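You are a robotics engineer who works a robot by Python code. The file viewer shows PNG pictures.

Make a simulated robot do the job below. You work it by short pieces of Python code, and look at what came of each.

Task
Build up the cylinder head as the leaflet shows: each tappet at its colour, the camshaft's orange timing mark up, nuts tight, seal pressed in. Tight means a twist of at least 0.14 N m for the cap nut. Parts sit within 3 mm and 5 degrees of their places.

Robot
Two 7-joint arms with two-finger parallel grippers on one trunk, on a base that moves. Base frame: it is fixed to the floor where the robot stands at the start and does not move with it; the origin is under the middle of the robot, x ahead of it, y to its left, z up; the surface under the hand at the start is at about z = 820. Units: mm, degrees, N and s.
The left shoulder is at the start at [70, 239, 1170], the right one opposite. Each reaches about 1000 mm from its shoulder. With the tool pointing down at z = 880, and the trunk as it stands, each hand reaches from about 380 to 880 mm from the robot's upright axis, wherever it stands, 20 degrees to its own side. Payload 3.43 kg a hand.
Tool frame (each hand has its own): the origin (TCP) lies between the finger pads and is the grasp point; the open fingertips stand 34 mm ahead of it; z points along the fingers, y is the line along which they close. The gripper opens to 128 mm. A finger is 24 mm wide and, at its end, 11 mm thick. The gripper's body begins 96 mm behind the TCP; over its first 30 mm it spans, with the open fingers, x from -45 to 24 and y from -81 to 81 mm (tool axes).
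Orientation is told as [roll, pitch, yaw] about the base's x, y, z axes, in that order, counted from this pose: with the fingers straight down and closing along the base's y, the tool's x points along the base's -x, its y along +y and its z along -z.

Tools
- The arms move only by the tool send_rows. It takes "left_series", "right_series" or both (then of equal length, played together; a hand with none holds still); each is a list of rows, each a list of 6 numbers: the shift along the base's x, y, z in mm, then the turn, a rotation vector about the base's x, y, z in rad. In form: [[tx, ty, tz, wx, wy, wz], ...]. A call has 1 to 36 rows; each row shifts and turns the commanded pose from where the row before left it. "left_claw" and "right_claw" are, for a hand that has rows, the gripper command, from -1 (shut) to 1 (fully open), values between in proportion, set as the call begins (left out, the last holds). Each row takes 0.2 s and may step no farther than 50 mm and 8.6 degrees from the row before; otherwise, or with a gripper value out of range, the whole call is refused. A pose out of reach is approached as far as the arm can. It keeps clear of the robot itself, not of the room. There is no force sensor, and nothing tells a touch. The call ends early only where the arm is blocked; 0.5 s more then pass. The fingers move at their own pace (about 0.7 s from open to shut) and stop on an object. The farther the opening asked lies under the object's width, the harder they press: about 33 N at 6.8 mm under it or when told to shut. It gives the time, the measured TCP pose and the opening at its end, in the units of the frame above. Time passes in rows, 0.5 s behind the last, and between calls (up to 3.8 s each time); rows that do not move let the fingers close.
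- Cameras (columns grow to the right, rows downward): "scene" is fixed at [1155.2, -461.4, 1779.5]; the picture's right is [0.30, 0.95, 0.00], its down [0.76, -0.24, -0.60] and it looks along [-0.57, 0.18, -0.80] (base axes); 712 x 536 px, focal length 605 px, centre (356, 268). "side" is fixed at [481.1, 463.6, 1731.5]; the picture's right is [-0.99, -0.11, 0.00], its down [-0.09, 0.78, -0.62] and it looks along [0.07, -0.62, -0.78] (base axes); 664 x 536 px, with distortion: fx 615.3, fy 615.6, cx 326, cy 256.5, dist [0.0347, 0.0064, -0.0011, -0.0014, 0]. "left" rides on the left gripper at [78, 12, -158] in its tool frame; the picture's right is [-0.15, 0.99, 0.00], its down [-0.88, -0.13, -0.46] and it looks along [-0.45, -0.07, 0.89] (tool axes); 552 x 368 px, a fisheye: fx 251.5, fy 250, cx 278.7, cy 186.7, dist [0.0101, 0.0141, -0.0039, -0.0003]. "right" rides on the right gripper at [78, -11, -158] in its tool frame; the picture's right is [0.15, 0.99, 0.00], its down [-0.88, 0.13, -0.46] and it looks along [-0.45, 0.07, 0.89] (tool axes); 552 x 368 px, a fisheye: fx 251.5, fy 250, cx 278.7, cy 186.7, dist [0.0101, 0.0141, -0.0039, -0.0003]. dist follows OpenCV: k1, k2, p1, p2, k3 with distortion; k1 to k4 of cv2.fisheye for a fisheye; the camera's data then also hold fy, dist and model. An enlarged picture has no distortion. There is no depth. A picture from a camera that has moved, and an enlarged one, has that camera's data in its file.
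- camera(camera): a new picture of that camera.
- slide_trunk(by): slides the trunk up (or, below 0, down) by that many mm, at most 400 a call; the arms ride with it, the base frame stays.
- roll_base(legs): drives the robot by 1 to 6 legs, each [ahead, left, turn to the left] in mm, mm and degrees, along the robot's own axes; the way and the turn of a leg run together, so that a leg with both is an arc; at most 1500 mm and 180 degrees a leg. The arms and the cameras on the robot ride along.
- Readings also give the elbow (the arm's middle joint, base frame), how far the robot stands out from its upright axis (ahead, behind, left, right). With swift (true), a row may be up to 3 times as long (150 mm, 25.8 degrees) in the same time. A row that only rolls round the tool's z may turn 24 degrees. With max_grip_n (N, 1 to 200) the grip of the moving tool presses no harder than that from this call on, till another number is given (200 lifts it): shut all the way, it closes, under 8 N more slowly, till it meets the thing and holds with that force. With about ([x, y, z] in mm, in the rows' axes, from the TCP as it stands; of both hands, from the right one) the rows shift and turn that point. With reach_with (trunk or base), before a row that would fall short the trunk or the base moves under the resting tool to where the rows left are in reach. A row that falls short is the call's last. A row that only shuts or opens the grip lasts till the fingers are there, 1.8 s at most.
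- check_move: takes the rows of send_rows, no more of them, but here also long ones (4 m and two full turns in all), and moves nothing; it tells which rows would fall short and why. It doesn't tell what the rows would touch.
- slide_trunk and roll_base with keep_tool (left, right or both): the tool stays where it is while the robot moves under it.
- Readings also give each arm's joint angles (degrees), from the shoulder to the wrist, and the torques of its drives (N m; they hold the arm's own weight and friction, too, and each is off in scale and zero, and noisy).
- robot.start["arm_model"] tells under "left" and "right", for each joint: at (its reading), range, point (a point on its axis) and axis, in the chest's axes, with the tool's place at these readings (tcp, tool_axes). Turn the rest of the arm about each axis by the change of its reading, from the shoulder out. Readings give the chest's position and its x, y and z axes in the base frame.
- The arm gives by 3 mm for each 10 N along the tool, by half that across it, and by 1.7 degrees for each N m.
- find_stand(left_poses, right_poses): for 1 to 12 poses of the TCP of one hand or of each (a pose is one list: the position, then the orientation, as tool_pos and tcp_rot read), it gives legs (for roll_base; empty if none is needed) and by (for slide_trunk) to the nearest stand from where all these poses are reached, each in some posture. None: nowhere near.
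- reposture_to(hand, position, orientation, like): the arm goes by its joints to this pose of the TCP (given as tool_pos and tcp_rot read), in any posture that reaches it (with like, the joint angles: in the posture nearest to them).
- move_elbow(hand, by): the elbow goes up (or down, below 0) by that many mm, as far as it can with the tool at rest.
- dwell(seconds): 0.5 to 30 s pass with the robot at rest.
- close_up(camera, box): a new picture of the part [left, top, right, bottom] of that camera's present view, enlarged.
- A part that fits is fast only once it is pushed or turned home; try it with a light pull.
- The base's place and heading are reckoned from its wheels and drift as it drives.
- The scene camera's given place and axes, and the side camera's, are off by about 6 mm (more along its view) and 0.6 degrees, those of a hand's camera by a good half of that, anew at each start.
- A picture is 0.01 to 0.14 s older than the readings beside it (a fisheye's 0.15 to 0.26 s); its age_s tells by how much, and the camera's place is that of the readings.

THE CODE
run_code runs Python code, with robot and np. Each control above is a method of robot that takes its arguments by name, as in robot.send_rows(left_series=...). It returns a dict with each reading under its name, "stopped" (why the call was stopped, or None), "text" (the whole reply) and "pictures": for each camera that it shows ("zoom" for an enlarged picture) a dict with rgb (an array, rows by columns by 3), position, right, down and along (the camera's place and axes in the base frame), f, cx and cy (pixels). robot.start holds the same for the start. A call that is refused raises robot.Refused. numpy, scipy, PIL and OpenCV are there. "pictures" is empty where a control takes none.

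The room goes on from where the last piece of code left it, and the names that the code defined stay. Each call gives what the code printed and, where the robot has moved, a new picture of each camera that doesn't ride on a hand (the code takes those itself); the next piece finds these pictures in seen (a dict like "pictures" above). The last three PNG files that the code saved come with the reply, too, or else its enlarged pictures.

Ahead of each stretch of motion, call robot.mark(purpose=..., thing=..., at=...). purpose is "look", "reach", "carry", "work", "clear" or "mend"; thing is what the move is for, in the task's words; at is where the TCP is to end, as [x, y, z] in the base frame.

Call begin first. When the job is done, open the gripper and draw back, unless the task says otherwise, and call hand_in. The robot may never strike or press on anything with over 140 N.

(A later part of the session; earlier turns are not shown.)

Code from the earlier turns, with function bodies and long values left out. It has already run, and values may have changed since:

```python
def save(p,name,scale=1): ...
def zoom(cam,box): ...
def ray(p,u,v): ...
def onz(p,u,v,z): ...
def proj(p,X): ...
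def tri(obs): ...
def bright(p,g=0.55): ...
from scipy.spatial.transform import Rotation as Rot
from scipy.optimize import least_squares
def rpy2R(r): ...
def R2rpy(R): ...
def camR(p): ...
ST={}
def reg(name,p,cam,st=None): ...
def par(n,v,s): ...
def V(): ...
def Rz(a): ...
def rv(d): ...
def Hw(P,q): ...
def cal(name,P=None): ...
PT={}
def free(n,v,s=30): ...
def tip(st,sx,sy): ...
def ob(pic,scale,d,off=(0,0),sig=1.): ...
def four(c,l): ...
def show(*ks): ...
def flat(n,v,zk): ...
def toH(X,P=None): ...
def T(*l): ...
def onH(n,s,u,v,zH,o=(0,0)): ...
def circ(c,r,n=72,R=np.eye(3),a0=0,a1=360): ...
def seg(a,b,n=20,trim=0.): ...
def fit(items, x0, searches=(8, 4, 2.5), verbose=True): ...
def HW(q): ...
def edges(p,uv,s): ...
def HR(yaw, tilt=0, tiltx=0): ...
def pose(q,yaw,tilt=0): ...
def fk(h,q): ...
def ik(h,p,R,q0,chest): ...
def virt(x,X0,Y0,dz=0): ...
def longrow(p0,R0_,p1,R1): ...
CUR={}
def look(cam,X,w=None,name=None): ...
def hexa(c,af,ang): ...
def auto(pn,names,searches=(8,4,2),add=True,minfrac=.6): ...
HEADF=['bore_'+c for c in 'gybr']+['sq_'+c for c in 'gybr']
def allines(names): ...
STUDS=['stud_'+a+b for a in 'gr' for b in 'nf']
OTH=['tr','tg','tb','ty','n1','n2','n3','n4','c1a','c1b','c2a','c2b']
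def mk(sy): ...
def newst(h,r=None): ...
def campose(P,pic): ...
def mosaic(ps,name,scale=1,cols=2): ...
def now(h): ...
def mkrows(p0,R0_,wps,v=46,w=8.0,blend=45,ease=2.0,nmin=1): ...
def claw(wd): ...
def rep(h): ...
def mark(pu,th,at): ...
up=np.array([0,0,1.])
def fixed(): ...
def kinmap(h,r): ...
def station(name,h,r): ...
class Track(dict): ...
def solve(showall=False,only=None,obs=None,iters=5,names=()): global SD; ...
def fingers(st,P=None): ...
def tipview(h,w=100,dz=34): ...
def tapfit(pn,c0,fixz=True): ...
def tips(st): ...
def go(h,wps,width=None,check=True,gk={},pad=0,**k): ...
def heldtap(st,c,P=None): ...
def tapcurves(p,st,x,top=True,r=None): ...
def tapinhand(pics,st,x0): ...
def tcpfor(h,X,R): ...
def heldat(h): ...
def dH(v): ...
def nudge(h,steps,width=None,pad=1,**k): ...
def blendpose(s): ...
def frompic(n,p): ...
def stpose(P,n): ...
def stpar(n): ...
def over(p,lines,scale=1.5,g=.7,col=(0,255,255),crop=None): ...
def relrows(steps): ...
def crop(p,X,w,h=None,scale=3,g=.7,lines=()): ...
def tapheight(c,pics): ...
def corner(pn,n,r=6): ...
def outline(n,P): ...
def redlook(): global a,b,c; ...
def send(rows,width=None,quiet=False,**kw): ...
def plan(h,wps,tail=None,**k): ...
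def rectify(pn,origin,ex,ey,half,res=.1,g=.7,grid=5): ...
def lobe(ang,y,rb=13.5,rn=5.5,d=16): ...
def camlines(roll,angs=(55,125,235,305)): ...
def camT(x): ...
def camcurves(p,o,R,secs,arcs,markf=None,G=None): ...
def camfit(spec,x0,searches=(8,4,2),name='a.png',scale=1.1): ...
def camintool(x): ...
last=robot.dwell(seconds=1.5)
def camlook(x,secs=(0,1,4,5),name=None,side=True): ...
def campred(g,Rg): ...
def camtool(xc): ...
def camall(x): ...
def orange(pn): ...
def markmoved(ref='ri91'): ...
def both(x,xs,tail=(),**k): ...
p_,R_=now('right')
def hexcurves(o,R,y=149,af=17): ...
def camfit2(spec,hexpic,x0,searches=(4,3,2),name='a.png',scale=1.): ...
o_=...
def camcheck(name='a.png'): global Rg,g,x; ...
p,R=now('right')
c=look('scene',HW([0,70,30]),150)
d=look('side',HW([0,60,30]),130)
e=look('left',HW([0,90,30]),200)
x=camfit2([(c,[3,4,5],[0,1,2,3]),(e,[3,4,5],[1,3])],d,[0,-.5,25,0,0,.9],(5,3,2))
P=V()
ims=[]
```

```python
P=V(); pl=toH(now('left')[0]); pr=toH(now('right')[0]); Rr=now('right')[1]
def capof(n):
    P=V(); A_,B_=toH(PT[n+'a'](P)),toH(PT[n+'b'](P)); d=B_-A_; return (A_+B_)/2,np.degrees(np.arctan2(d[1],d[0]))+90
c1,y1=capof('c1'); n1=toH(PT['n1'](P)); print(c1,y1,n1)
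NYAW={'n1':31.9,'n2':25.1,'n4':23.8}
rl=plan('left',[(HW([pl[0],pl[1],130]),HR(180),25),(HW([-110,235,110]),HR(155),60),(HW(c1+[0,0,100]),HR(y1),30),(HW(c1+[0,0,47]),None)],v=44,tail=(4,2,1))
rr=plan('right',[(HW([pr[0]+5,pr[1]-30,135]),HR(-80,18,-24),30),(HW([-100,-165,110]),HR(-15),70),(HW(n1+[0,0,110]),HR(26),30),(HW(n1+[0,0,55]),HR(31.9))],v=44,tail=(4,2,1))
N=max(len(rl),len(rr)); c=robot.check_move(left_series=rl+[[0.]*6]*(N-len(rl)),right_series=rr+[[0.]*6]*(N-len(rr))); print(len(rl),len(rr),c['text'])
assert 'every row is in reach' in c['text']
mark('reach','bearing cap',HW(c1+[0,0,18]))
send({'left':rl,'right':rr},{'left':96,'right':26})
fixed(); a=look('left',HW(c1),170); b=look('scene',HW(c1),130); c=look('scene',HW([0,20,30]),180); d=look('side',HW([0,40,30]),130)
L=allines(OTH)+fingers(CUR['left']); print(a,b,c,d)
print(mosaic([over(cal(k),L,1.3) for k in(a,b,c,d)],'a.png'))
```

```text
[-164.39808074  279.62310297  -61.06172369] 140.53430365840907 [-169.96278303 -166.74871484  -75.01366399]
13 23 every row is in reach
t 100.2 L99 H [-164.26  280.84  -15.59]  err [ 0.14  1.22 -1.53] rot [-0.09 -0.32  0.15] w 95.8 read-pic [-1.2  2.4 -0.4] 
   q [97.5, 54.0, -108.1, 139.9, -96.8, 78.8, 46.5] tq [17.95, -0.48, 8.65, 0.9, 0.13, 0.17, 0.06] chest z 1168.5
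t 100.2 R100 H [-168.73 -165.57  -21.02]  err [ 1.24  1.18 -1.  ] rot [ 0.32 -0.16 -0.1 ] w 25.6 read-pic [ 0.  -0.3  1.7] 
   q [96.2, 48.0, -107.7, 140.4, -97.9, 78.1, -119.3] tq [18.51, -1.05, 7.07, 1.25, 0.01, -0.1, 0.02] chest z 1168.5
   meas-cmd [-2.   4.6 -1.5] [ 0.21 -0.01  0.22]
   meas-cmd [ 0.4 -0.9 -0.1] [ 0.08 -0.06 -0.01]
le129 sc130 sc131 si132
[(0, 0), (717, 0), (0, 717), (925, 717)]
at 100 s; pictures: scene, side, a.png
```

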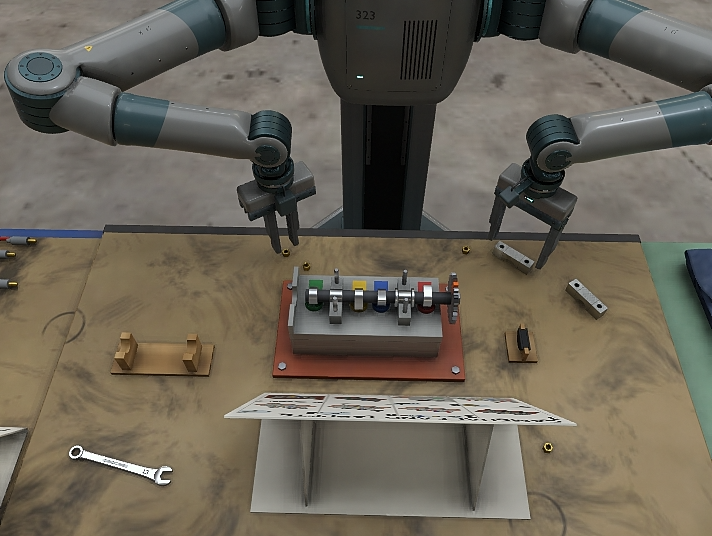

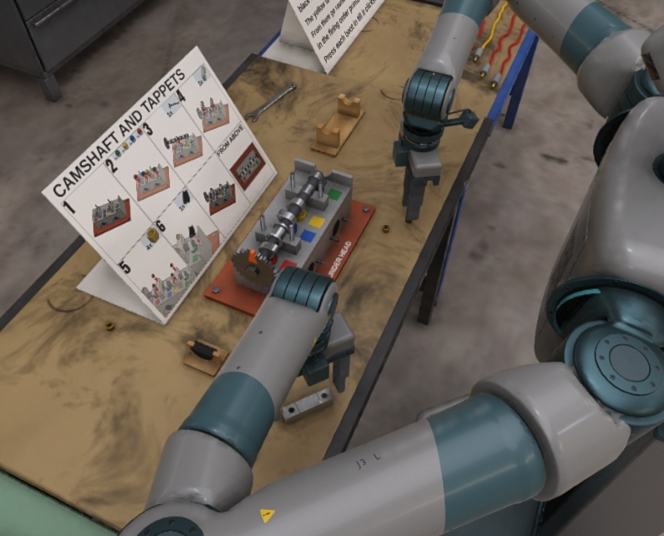

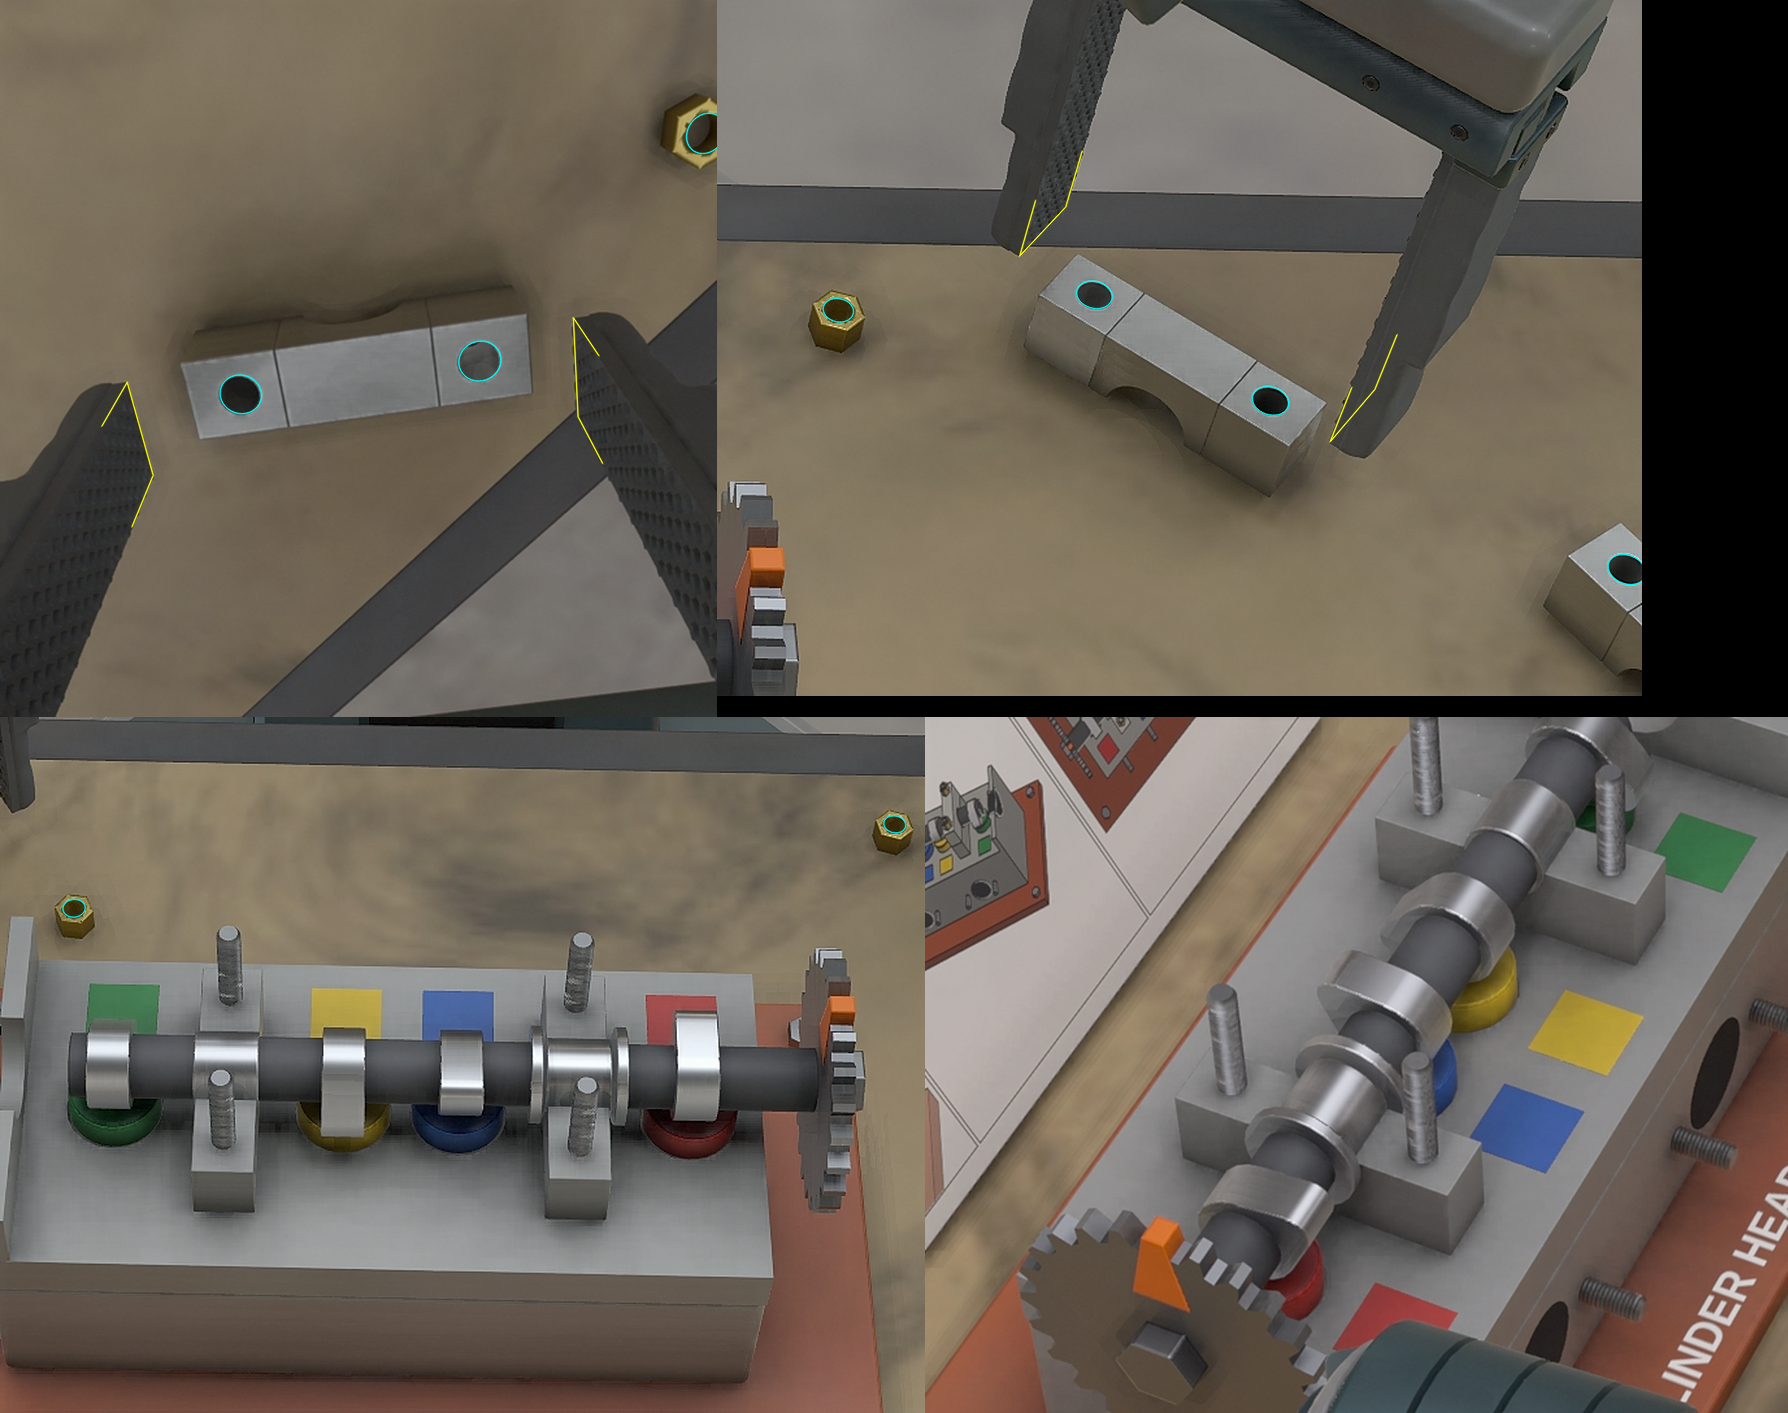

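```python
x=camfit2([('sc131',range(6),[0,1,2,3]),('si132',[2],[],1)],'si132',[0,0,25,0,0,1],(5,3,2),name=None); XCAM=x.copy()
auto('le129',['c1a','c1b'],(4,2),minfrac=.5); tips('L99'); ob('sc130',1.3,{'tip_L99_1_1':(1020,255),'tip_L99_1_-1':(1331,442)},off=(717,0)); solve(names=('le129','sc130'))
CAP=dict(l=39.5,w=10,h=23.5,r=4.85,s=28)
def capcurves(p,o,R,C=None,ends=True):
    # o: centre of the top face; R: x across, y along, z up
    C=C or CAP; l,w,h=C['l'],C['w'],C['h']; c=R.T@(p['position']-o); s=np.sign(c[0])
    L=[circ([0,sy*C['s'],0],C['r'],30) for sy in(1,-1)]+[seg([sx*w,-l,0],[sx*w,l,0],40,.06) for sx in(1,-1)]
    if abs(c[0])>30: L+=[seg([s*w,sy*14,-h],[s*w,sy*l,-h],14,.12) for sy in(1,-1)]
    if ends: L+=[seg([-w,sy*l,0],[w,sy*l,0],12,.15) for sy in(1,-1)]
    return [o+q@R.T for q in L]
c1,y1=capof('c1')
def f(v,p): return capcurves(p,HW(v[:3]),Rz(V()['H'][3]+v[3]),dict(l=v[4],w=v[5],h=v[6],r=v[7],s=v[8]))
its=[(cal(k),lambda v,p=cal(k):f(v,p)) for k in('le129','sc130','si4')]
v=fit(its,[*c1,y1,39.5,10,23.5,4.85,28],(5,3,2)); CAP=dict(l=v[4],w=v[5],h=v[6],r=v[7],s=v[8])
mosaic([over(p,g_(v),1.) for p,g_ in its],'a.png',cols=3)
c1,y1=v[:3],v[3]; print(c1,y1,toH(now('left')[0]))
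```

```text
fit [-0.04 -0.06 24.66 -0.05  0.03 -0.56] n 424 med 0.23
le129 c1a(-0.7,0.6|1.00) c1b(-0.7,1.1|0.92)
rms 0.46 of 371 outliers [('L_cam', 'tb', [-1.0, 2.4]), ('le108', 'n2', [1.7, 3.1])]
   le129 2 rms 0.23
   sc130 2 rms 0.56
  fit [-164.29  279.72  -61.34  140.54   39.74    9.79   23.78    4.74   28.02] n 576 med 0.28
[-164.29463549  279.71644172  -61.3427517 ] 140.53824378280507 [-164.27235835  280.7221081   -15.52039031]
at 100 s; pictures: a.png
```

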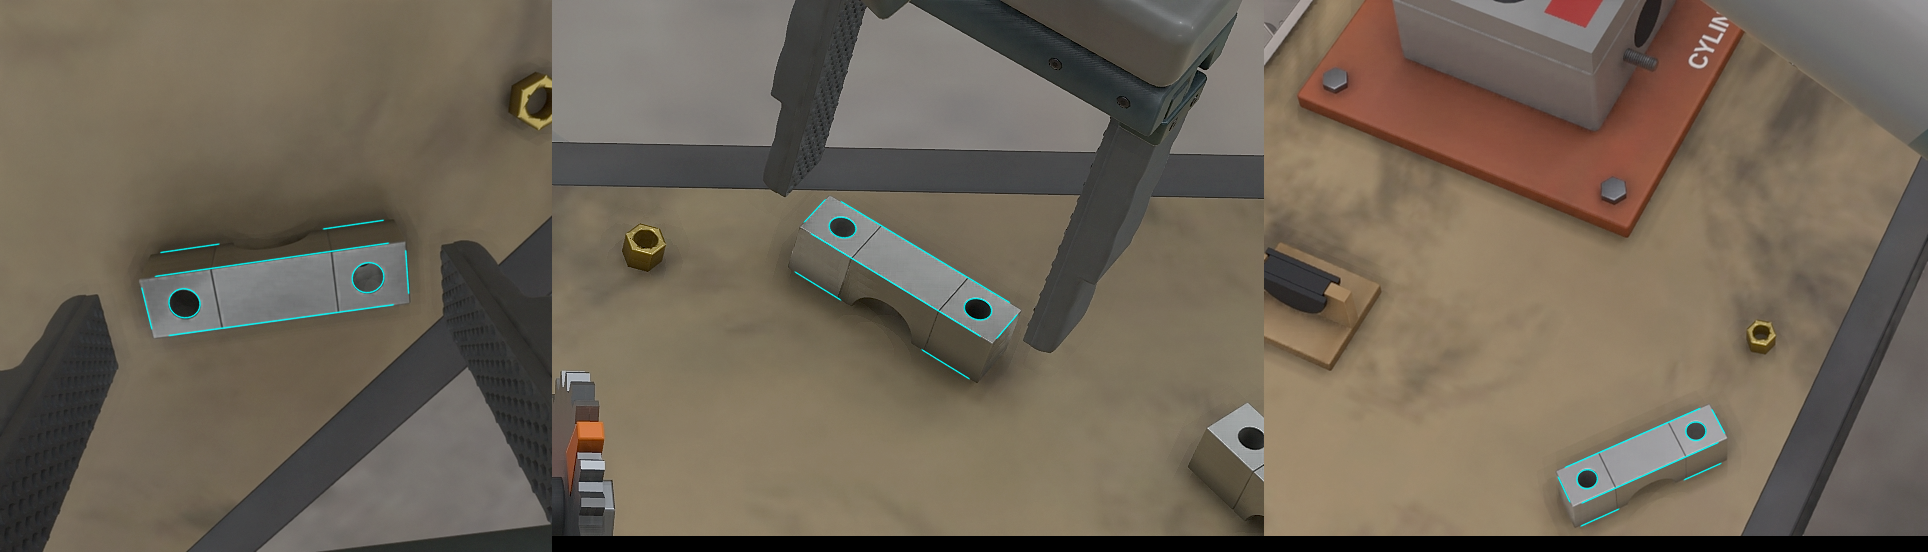

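```python
def capfit_tool(pics,st,v0,searches=(6,3,2),name='b.png'):
    def pose_(v):
        o,R=stpose(V(),st); return o+R@v[:3], R@rv([0,v[4],0])@rv([0,0,v[3]])@np.diag([-1.,1,-1])
    its=[(cal(k),lambda v,p=cal(k):capcurves(p,*pose_(v),ends=False)) for k in pics]
    v=fit(its,v0,searches)
    if name: mosaic([over(p,f(v),1.) for p,f in its],name,cols=3)
    return v,pose_(v)
def capgrab(c,yaw):
    go('left',[(HW(c+[0,0,18]),HR(yaw))],v=9,ease=1,tail=(3,1.5))
    a=look('left',HW(c),170); p,R=now('left'); v,_=capfit_tool([a],CUR['left'],[*(R.T@(HW(c)-p)),0,0],(8,4,2),name=None)
    assert abs(v[0])<2.5 and abs(v[1])<3 and 13<v[2]<23, v
    send({'left':[[0.]*6]},{'left':0}); assert 77<last['left_width']<81
    return v
v=capgrab(c1,y1)
pl=toH(now('left')[0])
mark('carry','bearing cap',HW([0,-57,67]))
go('left',[(HW([pl[0],pl[1],30]),HR(y1),35),(HW([-95,130,135]),HR(112),70),(HW([0,-57,150]),HR(90),30),(HW([0,-57,110]),None)],v=40,ease=2.5,tail=(5,3,1.5,.5))
fixed(); a=look('left',HW([0,-70,45]),200); c=look('scene',HW([0,-57,60])); d=look('side',HW([0,-57,60])); print(a,c,d)
o_,R_=now('left'); L=allines(HEADF+STUDS)+[(l,(255,0,255)) for l in capcurves(cal(a),o_+R_@[v[0],0,v[2]],R_@np.diag([-1.,1,-1]))]
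print(mosaic([over(cal(k),L,1.3) for k in(a,c,d)],'a.png'))
```

```text
t 101.8 L101 H [-164.3   278.5   -42.56]  err [-0.01 -1.22  0.79] rot [-0.03 -0.09  0.11] w 95.8 read-pic [-1.3 -0.1 -0.4] 
   q [94.3, 53.0, -110.4, 138.9, -101.4, 76.9, 47.2] tq [17.12, -0.5, 7.39, 0.72, -0.07, 0.13, 0.1] chest z 1172.4
   meas-cmd [-2.   3.3 -0.7] [ 0.16 -0.1   0.33]
Traceback (most recent call last):
  File "code73", line 15, in <module>
    v=capgrab(c1,y1)
  File "code73", line 11, in capgrab
    a=look('left',HW(c),170); p,R=now('left'); v,_=capfit_tool([a],CUR['left'],[*(R.T@(HW(c)-p)),0,0],(8,4,2),name=None)
                                                   ~~~~~~~~~~~^^^^^^^^^^^^^^^^^^^^^^^^^^^^^^^^^^^^^^^^^^^^^^^^^^^^^^^^^^
  File "code73", line 6, in capfit_tool
    v=fit(its,v0,searches)
  File "code11", line 21, in fit
    r=least_squares(res,x,loss='cauchy',f_scale=max(.5,s/6)); x=r.x
ValueError: could not broadcast input array from shape (140,) into shape (168,)
at 102 s; pictures: scene, side, 485_zoom.png
```

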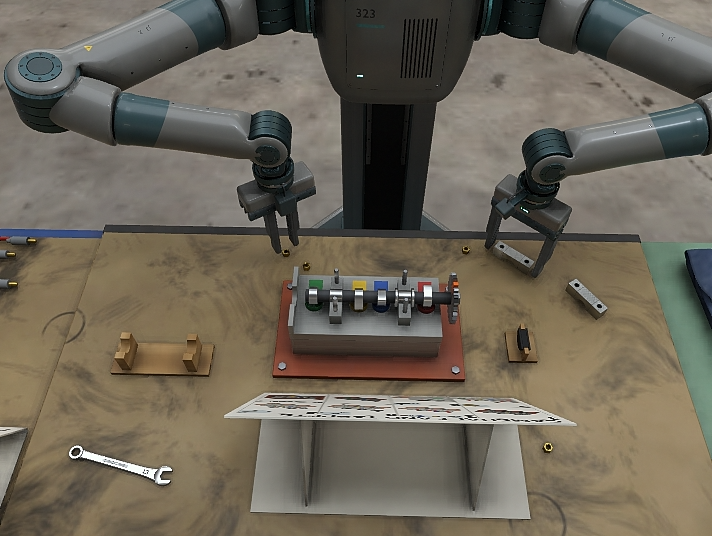

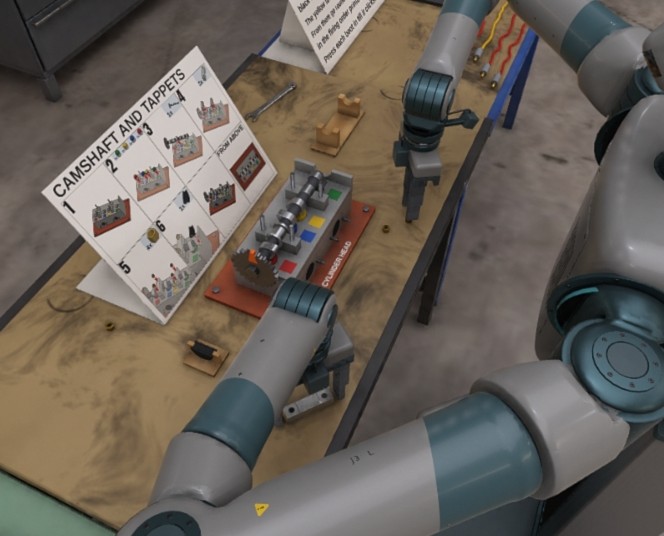

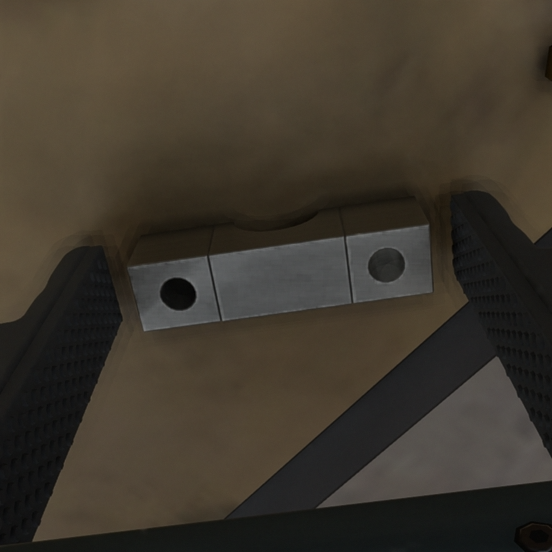

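```python
def fit(items,x0,searches=(8,4,2.5),verbose=True,sig=None):
    x=np.array(x0,float); m=x.copy(); w=np.zeros(len(x)) if sig is None else 3/np.array(sig,float)
    for s in searches:
        E=[[edges(p,proj(p,l),s) for l in f(x)] for p,f in items]
        def res0(x): return np.concatenate([(((proj(p,l)-e)*n).sum(1))[ok] for (p,f),Ee in zip(items,E) for l,(e,n,ok) in zip(f(x),Ee)])
        c=max(.5,s/6)
        def res(x):
            r=res0(x); return np.r_[np.sign(r)*c*np.sqrt(np.log1p((r/c)**2)),(x-m)*w*.5]
        x=least_squares(res,x).x
    r=res0(x); fit.med=np.median(abs(r))
    if verbose: print('  fit',x.round(2).tolist(),'n',len(r),'med',fit.med.round(2))
    return x
def capcurves(p,o,R,C=None,ends=True,side=None):
    C=C or CAP; l,w,h=C['l'],C['w'],C['h']
    if side is None: c=R.T@(p['position']-o); side=np.sign(c[0])
    L=[circ([0,sy*C['s'],0],C['r'],30) for sy in(1,-1)]+[seg([sx*w,-l,0],[sx*w,l,0],40,.06) for sx in(1,-1)]
    if side: L+=[seg([side*w,sy*14,-h],[side*w,sy*l,-h],14,.12) for sy in(1,-1)]
    if ends: L+=[seg([-w,sy*l,0],[w,sy*l,0],12,.15) for sy in(1,-1)]
    return [o+q@R.T for q in L]
def capfit_tool(pics,st,v0,searches=(6,3,2),name='b.png',sig=(3,3,3,2,1)):
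    o,R=stpose(V(),st)
    def pose_(v): return o+R@v[:3], R@rv([0,v[4],0])@rv([0,0,v[3]])@np.diag([-1.,1,-1])
    its=[]
    for k in pics:
        p=cal(k); o_,R_=pose_(np.array(v0,float)); c=R_.T@(p['position']-o_); sd=np.sign(c[0]) if abs(c[0])/np.linalg.norm(c)>.15 else 0
        its.append((p,lambda v,p=p,sd=sd:capcurves(p,*pose_(v),ends=False,side=sd)))
    v=fit(its,v0,searches,sig=sig)
    if name: mosaic([over(p,f(v),1.) for p,f in its],name,cols=3)
    return v,pose_(v)
def capclose(c):
    a=look('left',HW(c),170); p,R=now('left'); v,_=capfit_tool([a],CUR['left'],[*(R.T@(HW(c)-p)),0,0],(8,4,2),name=None,sig=(3,3,1,2,.3))
    assert abs(v[0])<2.5 and abs(v[1])<3 and 13<v[2]<23, v
    send({'left':[[0.]*6]},{'left':0}); assert 77<last['left_width']<81
    return v
v=capclose(c1)
pl=toH(now('left')[0])
mark('carry','bearing cap',HW([0,-57,67]))
go('left',[(HW([pl[0],pl[1],30]),HR(y1),35),(HW([-95,130,135]),HR(112),70),(HW([0,-57,150]),HR(90),30),(HW([0,-57,110]),None)],v=40,ease=2.5,tail=(5,3,1.5,.5))
fixed(); a=look('left',HW([0,-70,45]),200); c=look('scene',HW([0,-57,60])); d=look('side',HW([0,-57,60])); print(a,c,d)
o_,R_=now('left'); L=allines(HEADF+STUDS)+[(l,(255,0,255)) for l in capcurves(cal(a),o_+R_@[v[0],0,v[2]],R_@np.diag([-1.,1,-1]))]
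print(mosaic([over(cal(k),L,1.3) for k in(a,c,d)],'a.png'))
```

```text
fit [-0.18, 0.36, 19.38, 0.06, 0.21] n 168 med 0.2
t 102.7 L103 H [-164.42  278.46  -42.92]  err [-0.12 -1.26  0.42] rot [ 0.01 -0.02  0.1 ] w 79.7 read-pic [-1.2 -0.1 -0.5] 
   q [94.3, 53.0, -110.4, 138.8, -101.4, 77.0, 47.2] tq [17.51, 0.36, 7.95, 0.72, 0.11, 0.32, -0.02] chest z 1172.4
   meas-cmd [-2.1  3.3 -1.1] [ 0.19 -0.03  0.31]
t 106.9 L105 H [  0.21 -57.47 109.87]  err [ 0.21 -0.47 -0.13] rot [ 0.05 -0.02 -0.19] w 79.7 read-pic [-1.1  0.2  1.6] 
   q [102.6, 3.4, -94.3, 86.4, -77.4, 87.3, -8.0] tq [25.38, 2.21, 10.3, -3.08, 0.06, 0.2, 0.03] chest z 1170.4
   meas-cmd [-1.1  2.8 -1.3] [ 0.12 -0.19  0.12]
le135 sc136 si137
[(0, 0), (717, 0), (0, 717)]
at 107 s; pictures: scene, side, a.png
```

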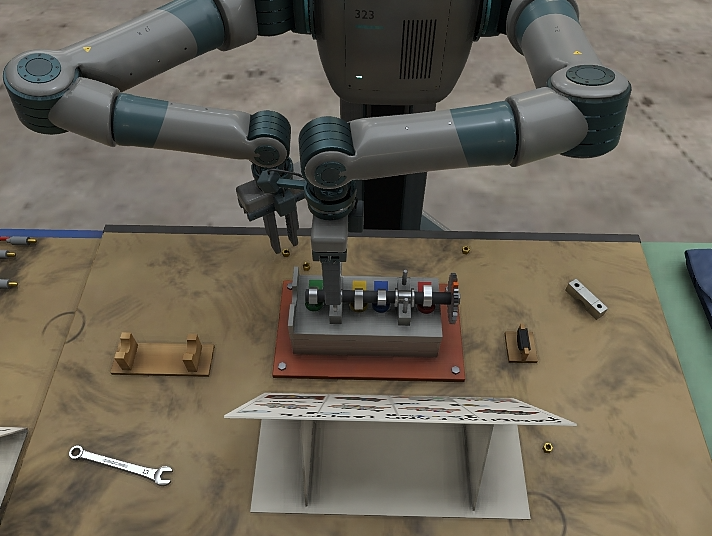

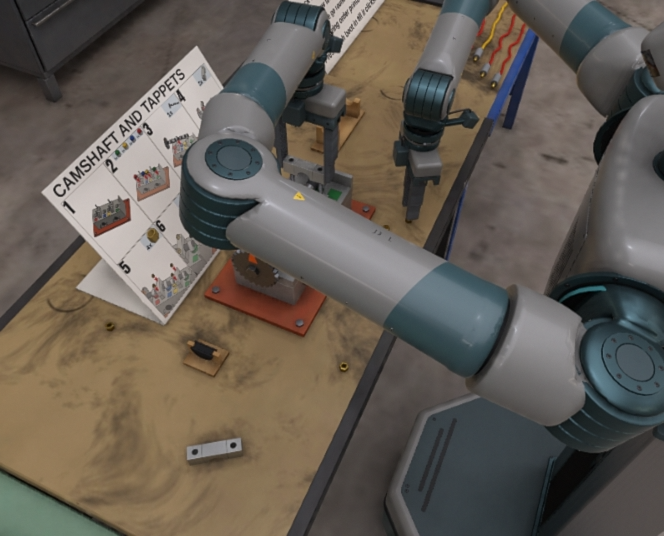

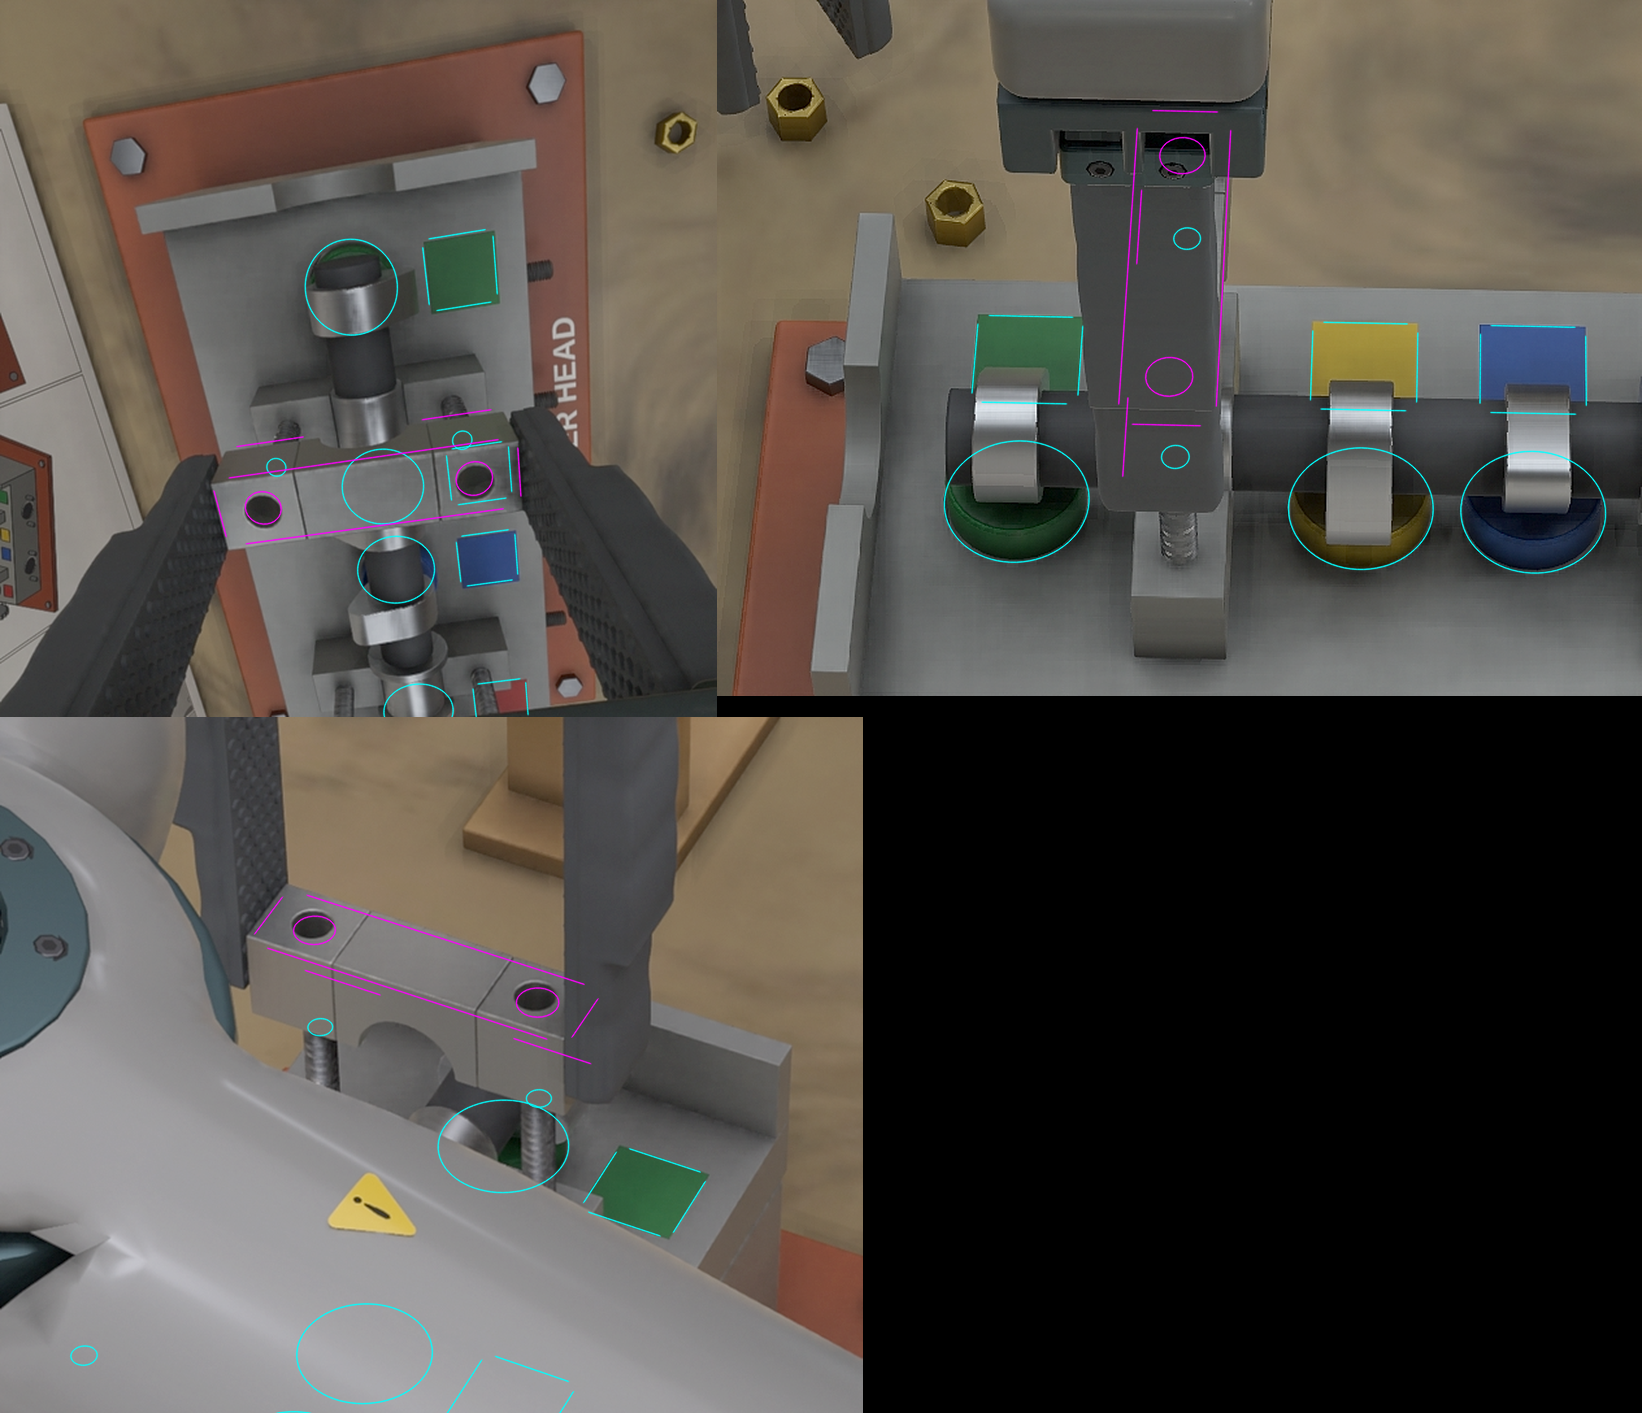

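```python
auto('le135',['sq_g','sq_b','bolt_gn','bolt_gf','bolt_rn'],(4,2),minfrac=.45); ob('le135',1.3,{'n2':(680,132),'wall_no':(535,140),'wall_ni':(537,168),'notch_no':(393,163),'notch_ni':(397,191),'notch_fo':(271,184),'notch_fi':(275,211),'wall_fo':(135,207),'wall_fi':(143,234)},sig=1.2)
solve(names=('le135',)); rep('left')
def caprep(pics,v,sy,name='b.png'):
    v,(o,R)=capfit_tool(pics,CUR['left'],v,name=name); P=V(); out=[]
    for e in'nf':
        s=toH(PT['stud_'+sy+e](P)); h=min([toH(o+R@[0,k*CAP['s'],-CAP['h']]) for k in(1,-1)],key=lambda q:abs(q[0]-s[0])); out.append(h-s)
    print('hole bottoms - stud tops',np.round(out,2).tolist(),'cap top',toH(o).round(2),'tilt',Rot.from_matrix(Rz(-P['H'][3]-90)@R).as_rotvec(degrees=True).round(2)); return v,np.array(out)
v,dd=caprep(['le135','si137'],[v[0],0,v[2],0,0],'g')
```

```text
le135 sq_g(1.8,2.0|1.00) sq_b(1.3,1.6|1.00) bolt_gn(0.3,1.3|0.47) bolt_gf(0.8,1.1|0.47) bolt_rn(0.7,1.1|0.75)
rms 0.46 of 385 outliers [('L_cam', 'tb', [-1.1, 2.4]), ('le108', 'n2', [1.6, 3.0])]
   le135 14 rms 0.39
t 106.9 L105 H [  0.86 -58.31 109.52]  err [ 0.8  -1.22 -0.55] rot [ 0.05  0.04 -0.19] w 79.7 read-pic [-1.1  0.2  1.6] 
   q [102.6, 3.4, -94.3, 86.4, -77.4, 87.3, -8.0] tq [25.38, 2.21, 10.3, -3.08, 0.06, 0.2, 0.03] chest z 1170.4
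  fit [-0.77, 0.06, 17.89, 0.05, 0.3] n 333 med 0.3
hole bottoms - stud tops [[0.72, -0.57, 6.88], [0.82, -0.8, 6.84]] cap top [  0.79 -57.52  91.64] tilt [ 0.04  0.26 -0.23]
at 107 s; pictures: b.png
```

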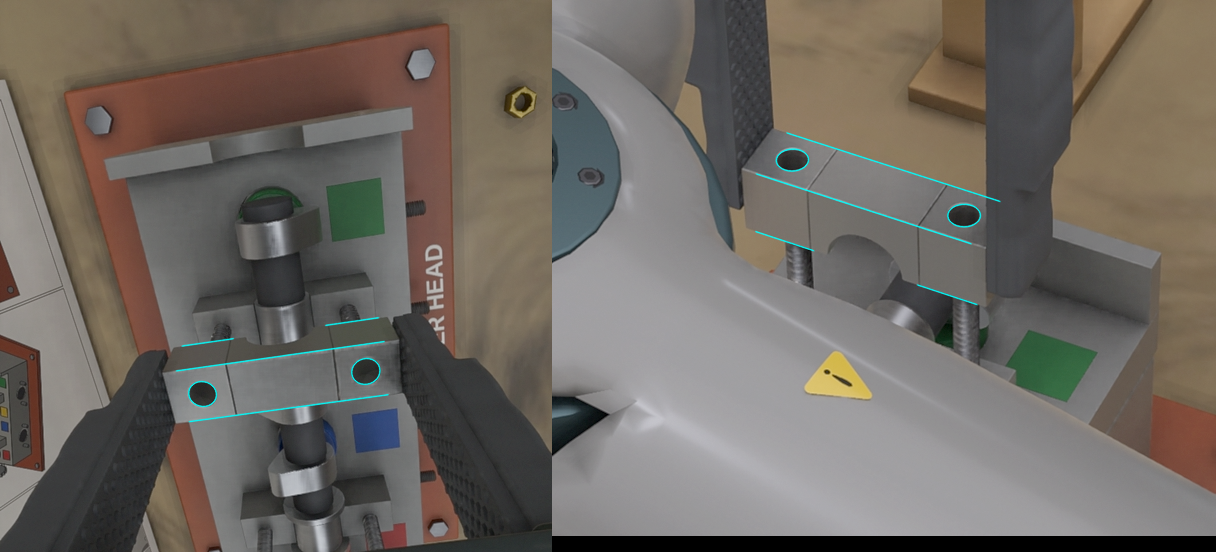

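```python
nudge('left',[(-.4,.35,-1.5,0,-.1,.1),(-.2,.2,-2.5,0,-.1,.1),(0,0,-2.5),(0,0,-2.5),(0,0,-2.5),(0,0,-1.5)],pad=0)
def caplook(sy,v,feats):
    fixed(); Y={'g':-57,'r':57}[sy]; a=look('left',HW([0,Y-13,40]),200); d=look('side',HW([0,Y,50]))
    auto(a,feats,(6,3,2),minfrac=.45); solve(names=(a,)); rep('left')
    return caprep([a,d],v,sy,'a.png')
v,dd=caplook('g',v,['sq_g','sq_b','bolt_gn','bolt_gf','bolt_rn'])
```

```text
t 109.3 L107 H [ -1.34 -56.75  95.62]  err [-1.6   1.01 -0.9 ] rot [-0.08  0.02 -0.14] w 79.7 read-pic [-0.1  0.5 -1.6] 
   q [101.7, 3.7, -95.0, 87.6, -78.6, 86.2, -7.2] tq [25.6, 2.26, 10.36, -0.78, 0.74, 0.3, 0.07] chest z 1170.4
   meas-cmd [-2.2  3.1 -2.5] [ 0.04 -0.14 -0.01]
le138 sq_g(1.1,1.8|1.00) sq_b(0.8,0.7|1.00) bolt_gn(0.9,1.3|0.35)! bolt_gf(1.0,1.6|0.52) bolt_rn(0.3,0.2|0.45)
rms 0.46 of 389 outliers [('L_cam', 'tb', [-1.1, 2.5]), ('le108', 'n2', [1.6, 3.0])]
   le138 4 rms 0.31
t 109.3 L107 H [ -0.98 -57.44  95.76]  err [-1.25  0.36 -0.78] rot [-0.07  0.04 -0.15] w 79.7 read-pic [-0.1  0.5 -1.6] 
   q [101.7, 3.7, -95.0, 87.6, -78.6, 86.2, -7.2] tq [25.6, 2.26, 10.36, -0.78, 0.74, 0.3, 0.07] chest z 1170.4
  fit [-0.63, 0.0, 17.52, 0.11, 0.42] n 332 med 0.31
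hole bottoms - stud tops [[-0.94, 0.06, -6.6], [-0.83, -0.17, -6.47]] cap top [ -0.94 -56.81  78.24] tilt [-0.13  0.44 -0.24]
at 109 s; pictures: scene, side, a.png
```

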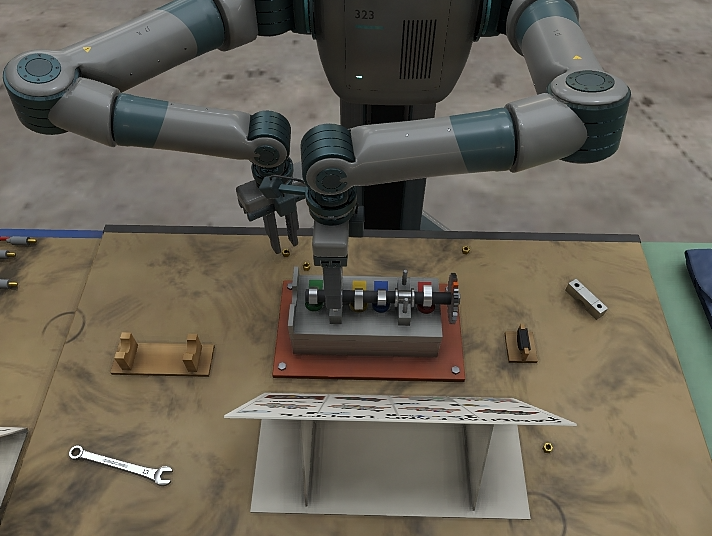

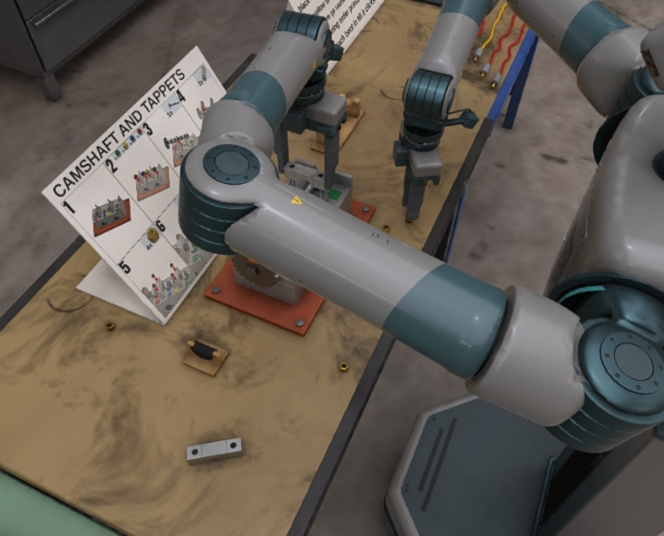

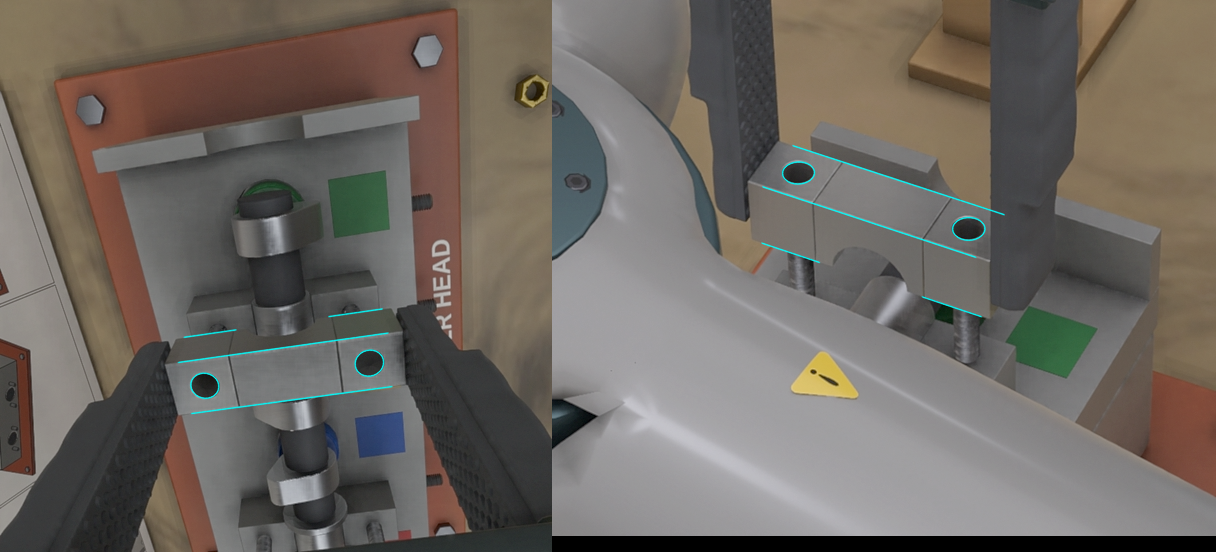

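```python
import inspect
mark('carry','bearing cap',HW([-0.3,-57.2,66]))
r=nudge('left',[(0.5,0.1,-3),(0.1,0.1,-5),(0,0,-6),(0,0,-6),(0,0,-4.5),(0,0,-2.5),(0,0,-1.5),(0,0,-0.7)],pad=0)
v,dd=caplook('g',v,['sq_g','sq_b','bolt_gn','bolt_gf','bolt_rn'])
```

```text
t 111.1 L109 H [ -0.9 -57.7  68.5]  err [-0.52 -0.46  1.93] rot [-0.14  0.12  0.23] w 79.7 read-pic [-0.2  1.3  0. ] 
   q [100.5, 3.8, -97.3, 88.1, -79.5, 83.6, -6.9] tq [25.04, 3.15, 8.05, -1.97, 0.35, 0.99, -0.19] chest z 1167.7
   meas-cmd [-2.5  2.1 -0.4] [-0.1  -0.01  0.21]
le140 sq_g(0.0,-2.8|0.91) sq_b(0.1,-2.4|1.00) bolt_gn(0.3,-4.0|0.33)! bolt_gf(-0.7,-2.9|0.48)
rms 0.46 of 392 outliers [('L_cam', 'tb', [-1.1, 2.5]), ('le108', 'n2', [1.6, 2.9])]
   le140 3 rms 0.22
t 111.1 L109 H [ -0.75 -56.79  68.72]  err [-0.41  0.48  2.07] rot [-0.08  0.14  0.23] w 79.7 read-pic [-0.2  1.3  0. ] 
   q [100.5, 3.8, -97.3, 88.1, -79.5, 83.6, -6.9] tq [25.04, 3.15, 8.05, -1.97, 0.35, 0.99, -0.19] chest z 1167.7
  fit [-0.85, 0.04, 18.09, 0.12, 0.08] n 317 med 0.26
hole bottoms - stud tops [[-0.85, 0.92, -34.15], [-0.75, 0.89, -34.16]] cap top [ -0.8  -55.97  50.62] tilt [ 0.01  0.18 -0.03]
at 111 s; pictures: scene, side, a.png
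```

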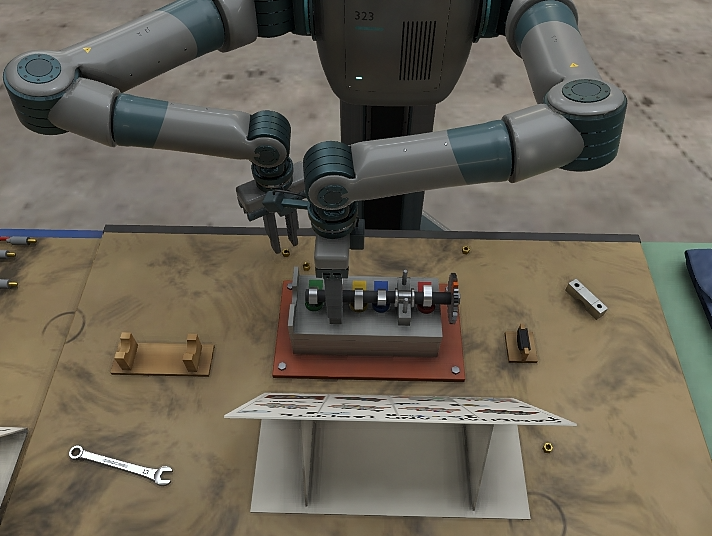

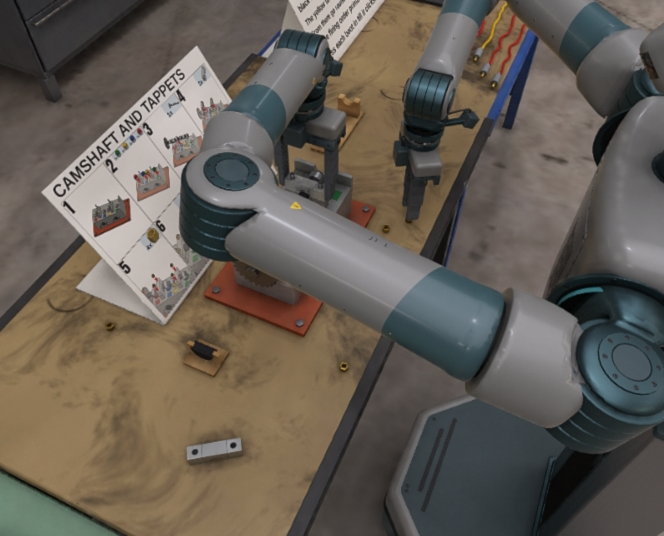

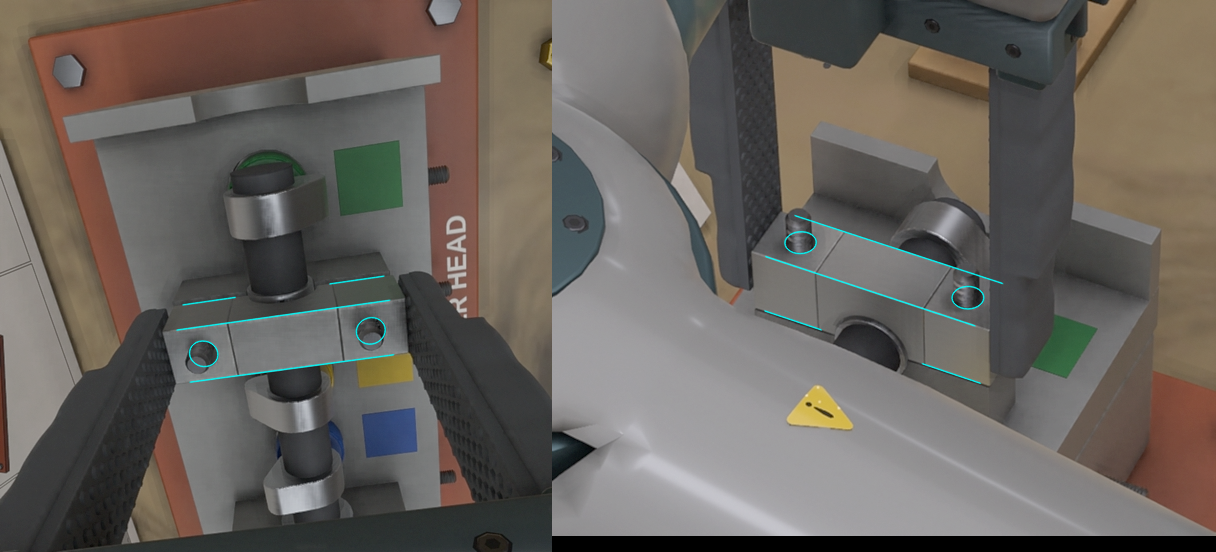

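```python
d=look('side',HW([0,-47,30]),70)
from PIL import Image
Image.fromarray(PICS[d]['p']['rgb'] if 'PICS' in globals() else cal(d)['rgb']).resize((1328,1072),Image.LANCZOS).save('a.png')
print([ (k,(Rz(V()['H'][3]).T@(s['p0']-s['cmd'][0])).round(1)) for k,s in ST.items() if 'cmd' in s and k[0]=='L'][-6:])
```

```text
[('L99', array([-2. ,  4.6, -1.5])), ('L101', array([-2. ,  3.3, -0.7])), ('L103', array([-2.1,  3.3, -1.1])), ('L105', array([-1.1,  2.8, -1.3])), ('L107', array([-2.2,  3.1, -2.5])), ('L109', array([-2.5,  2.1, -0.4]))]
at 111 s; pictures: a.png
```

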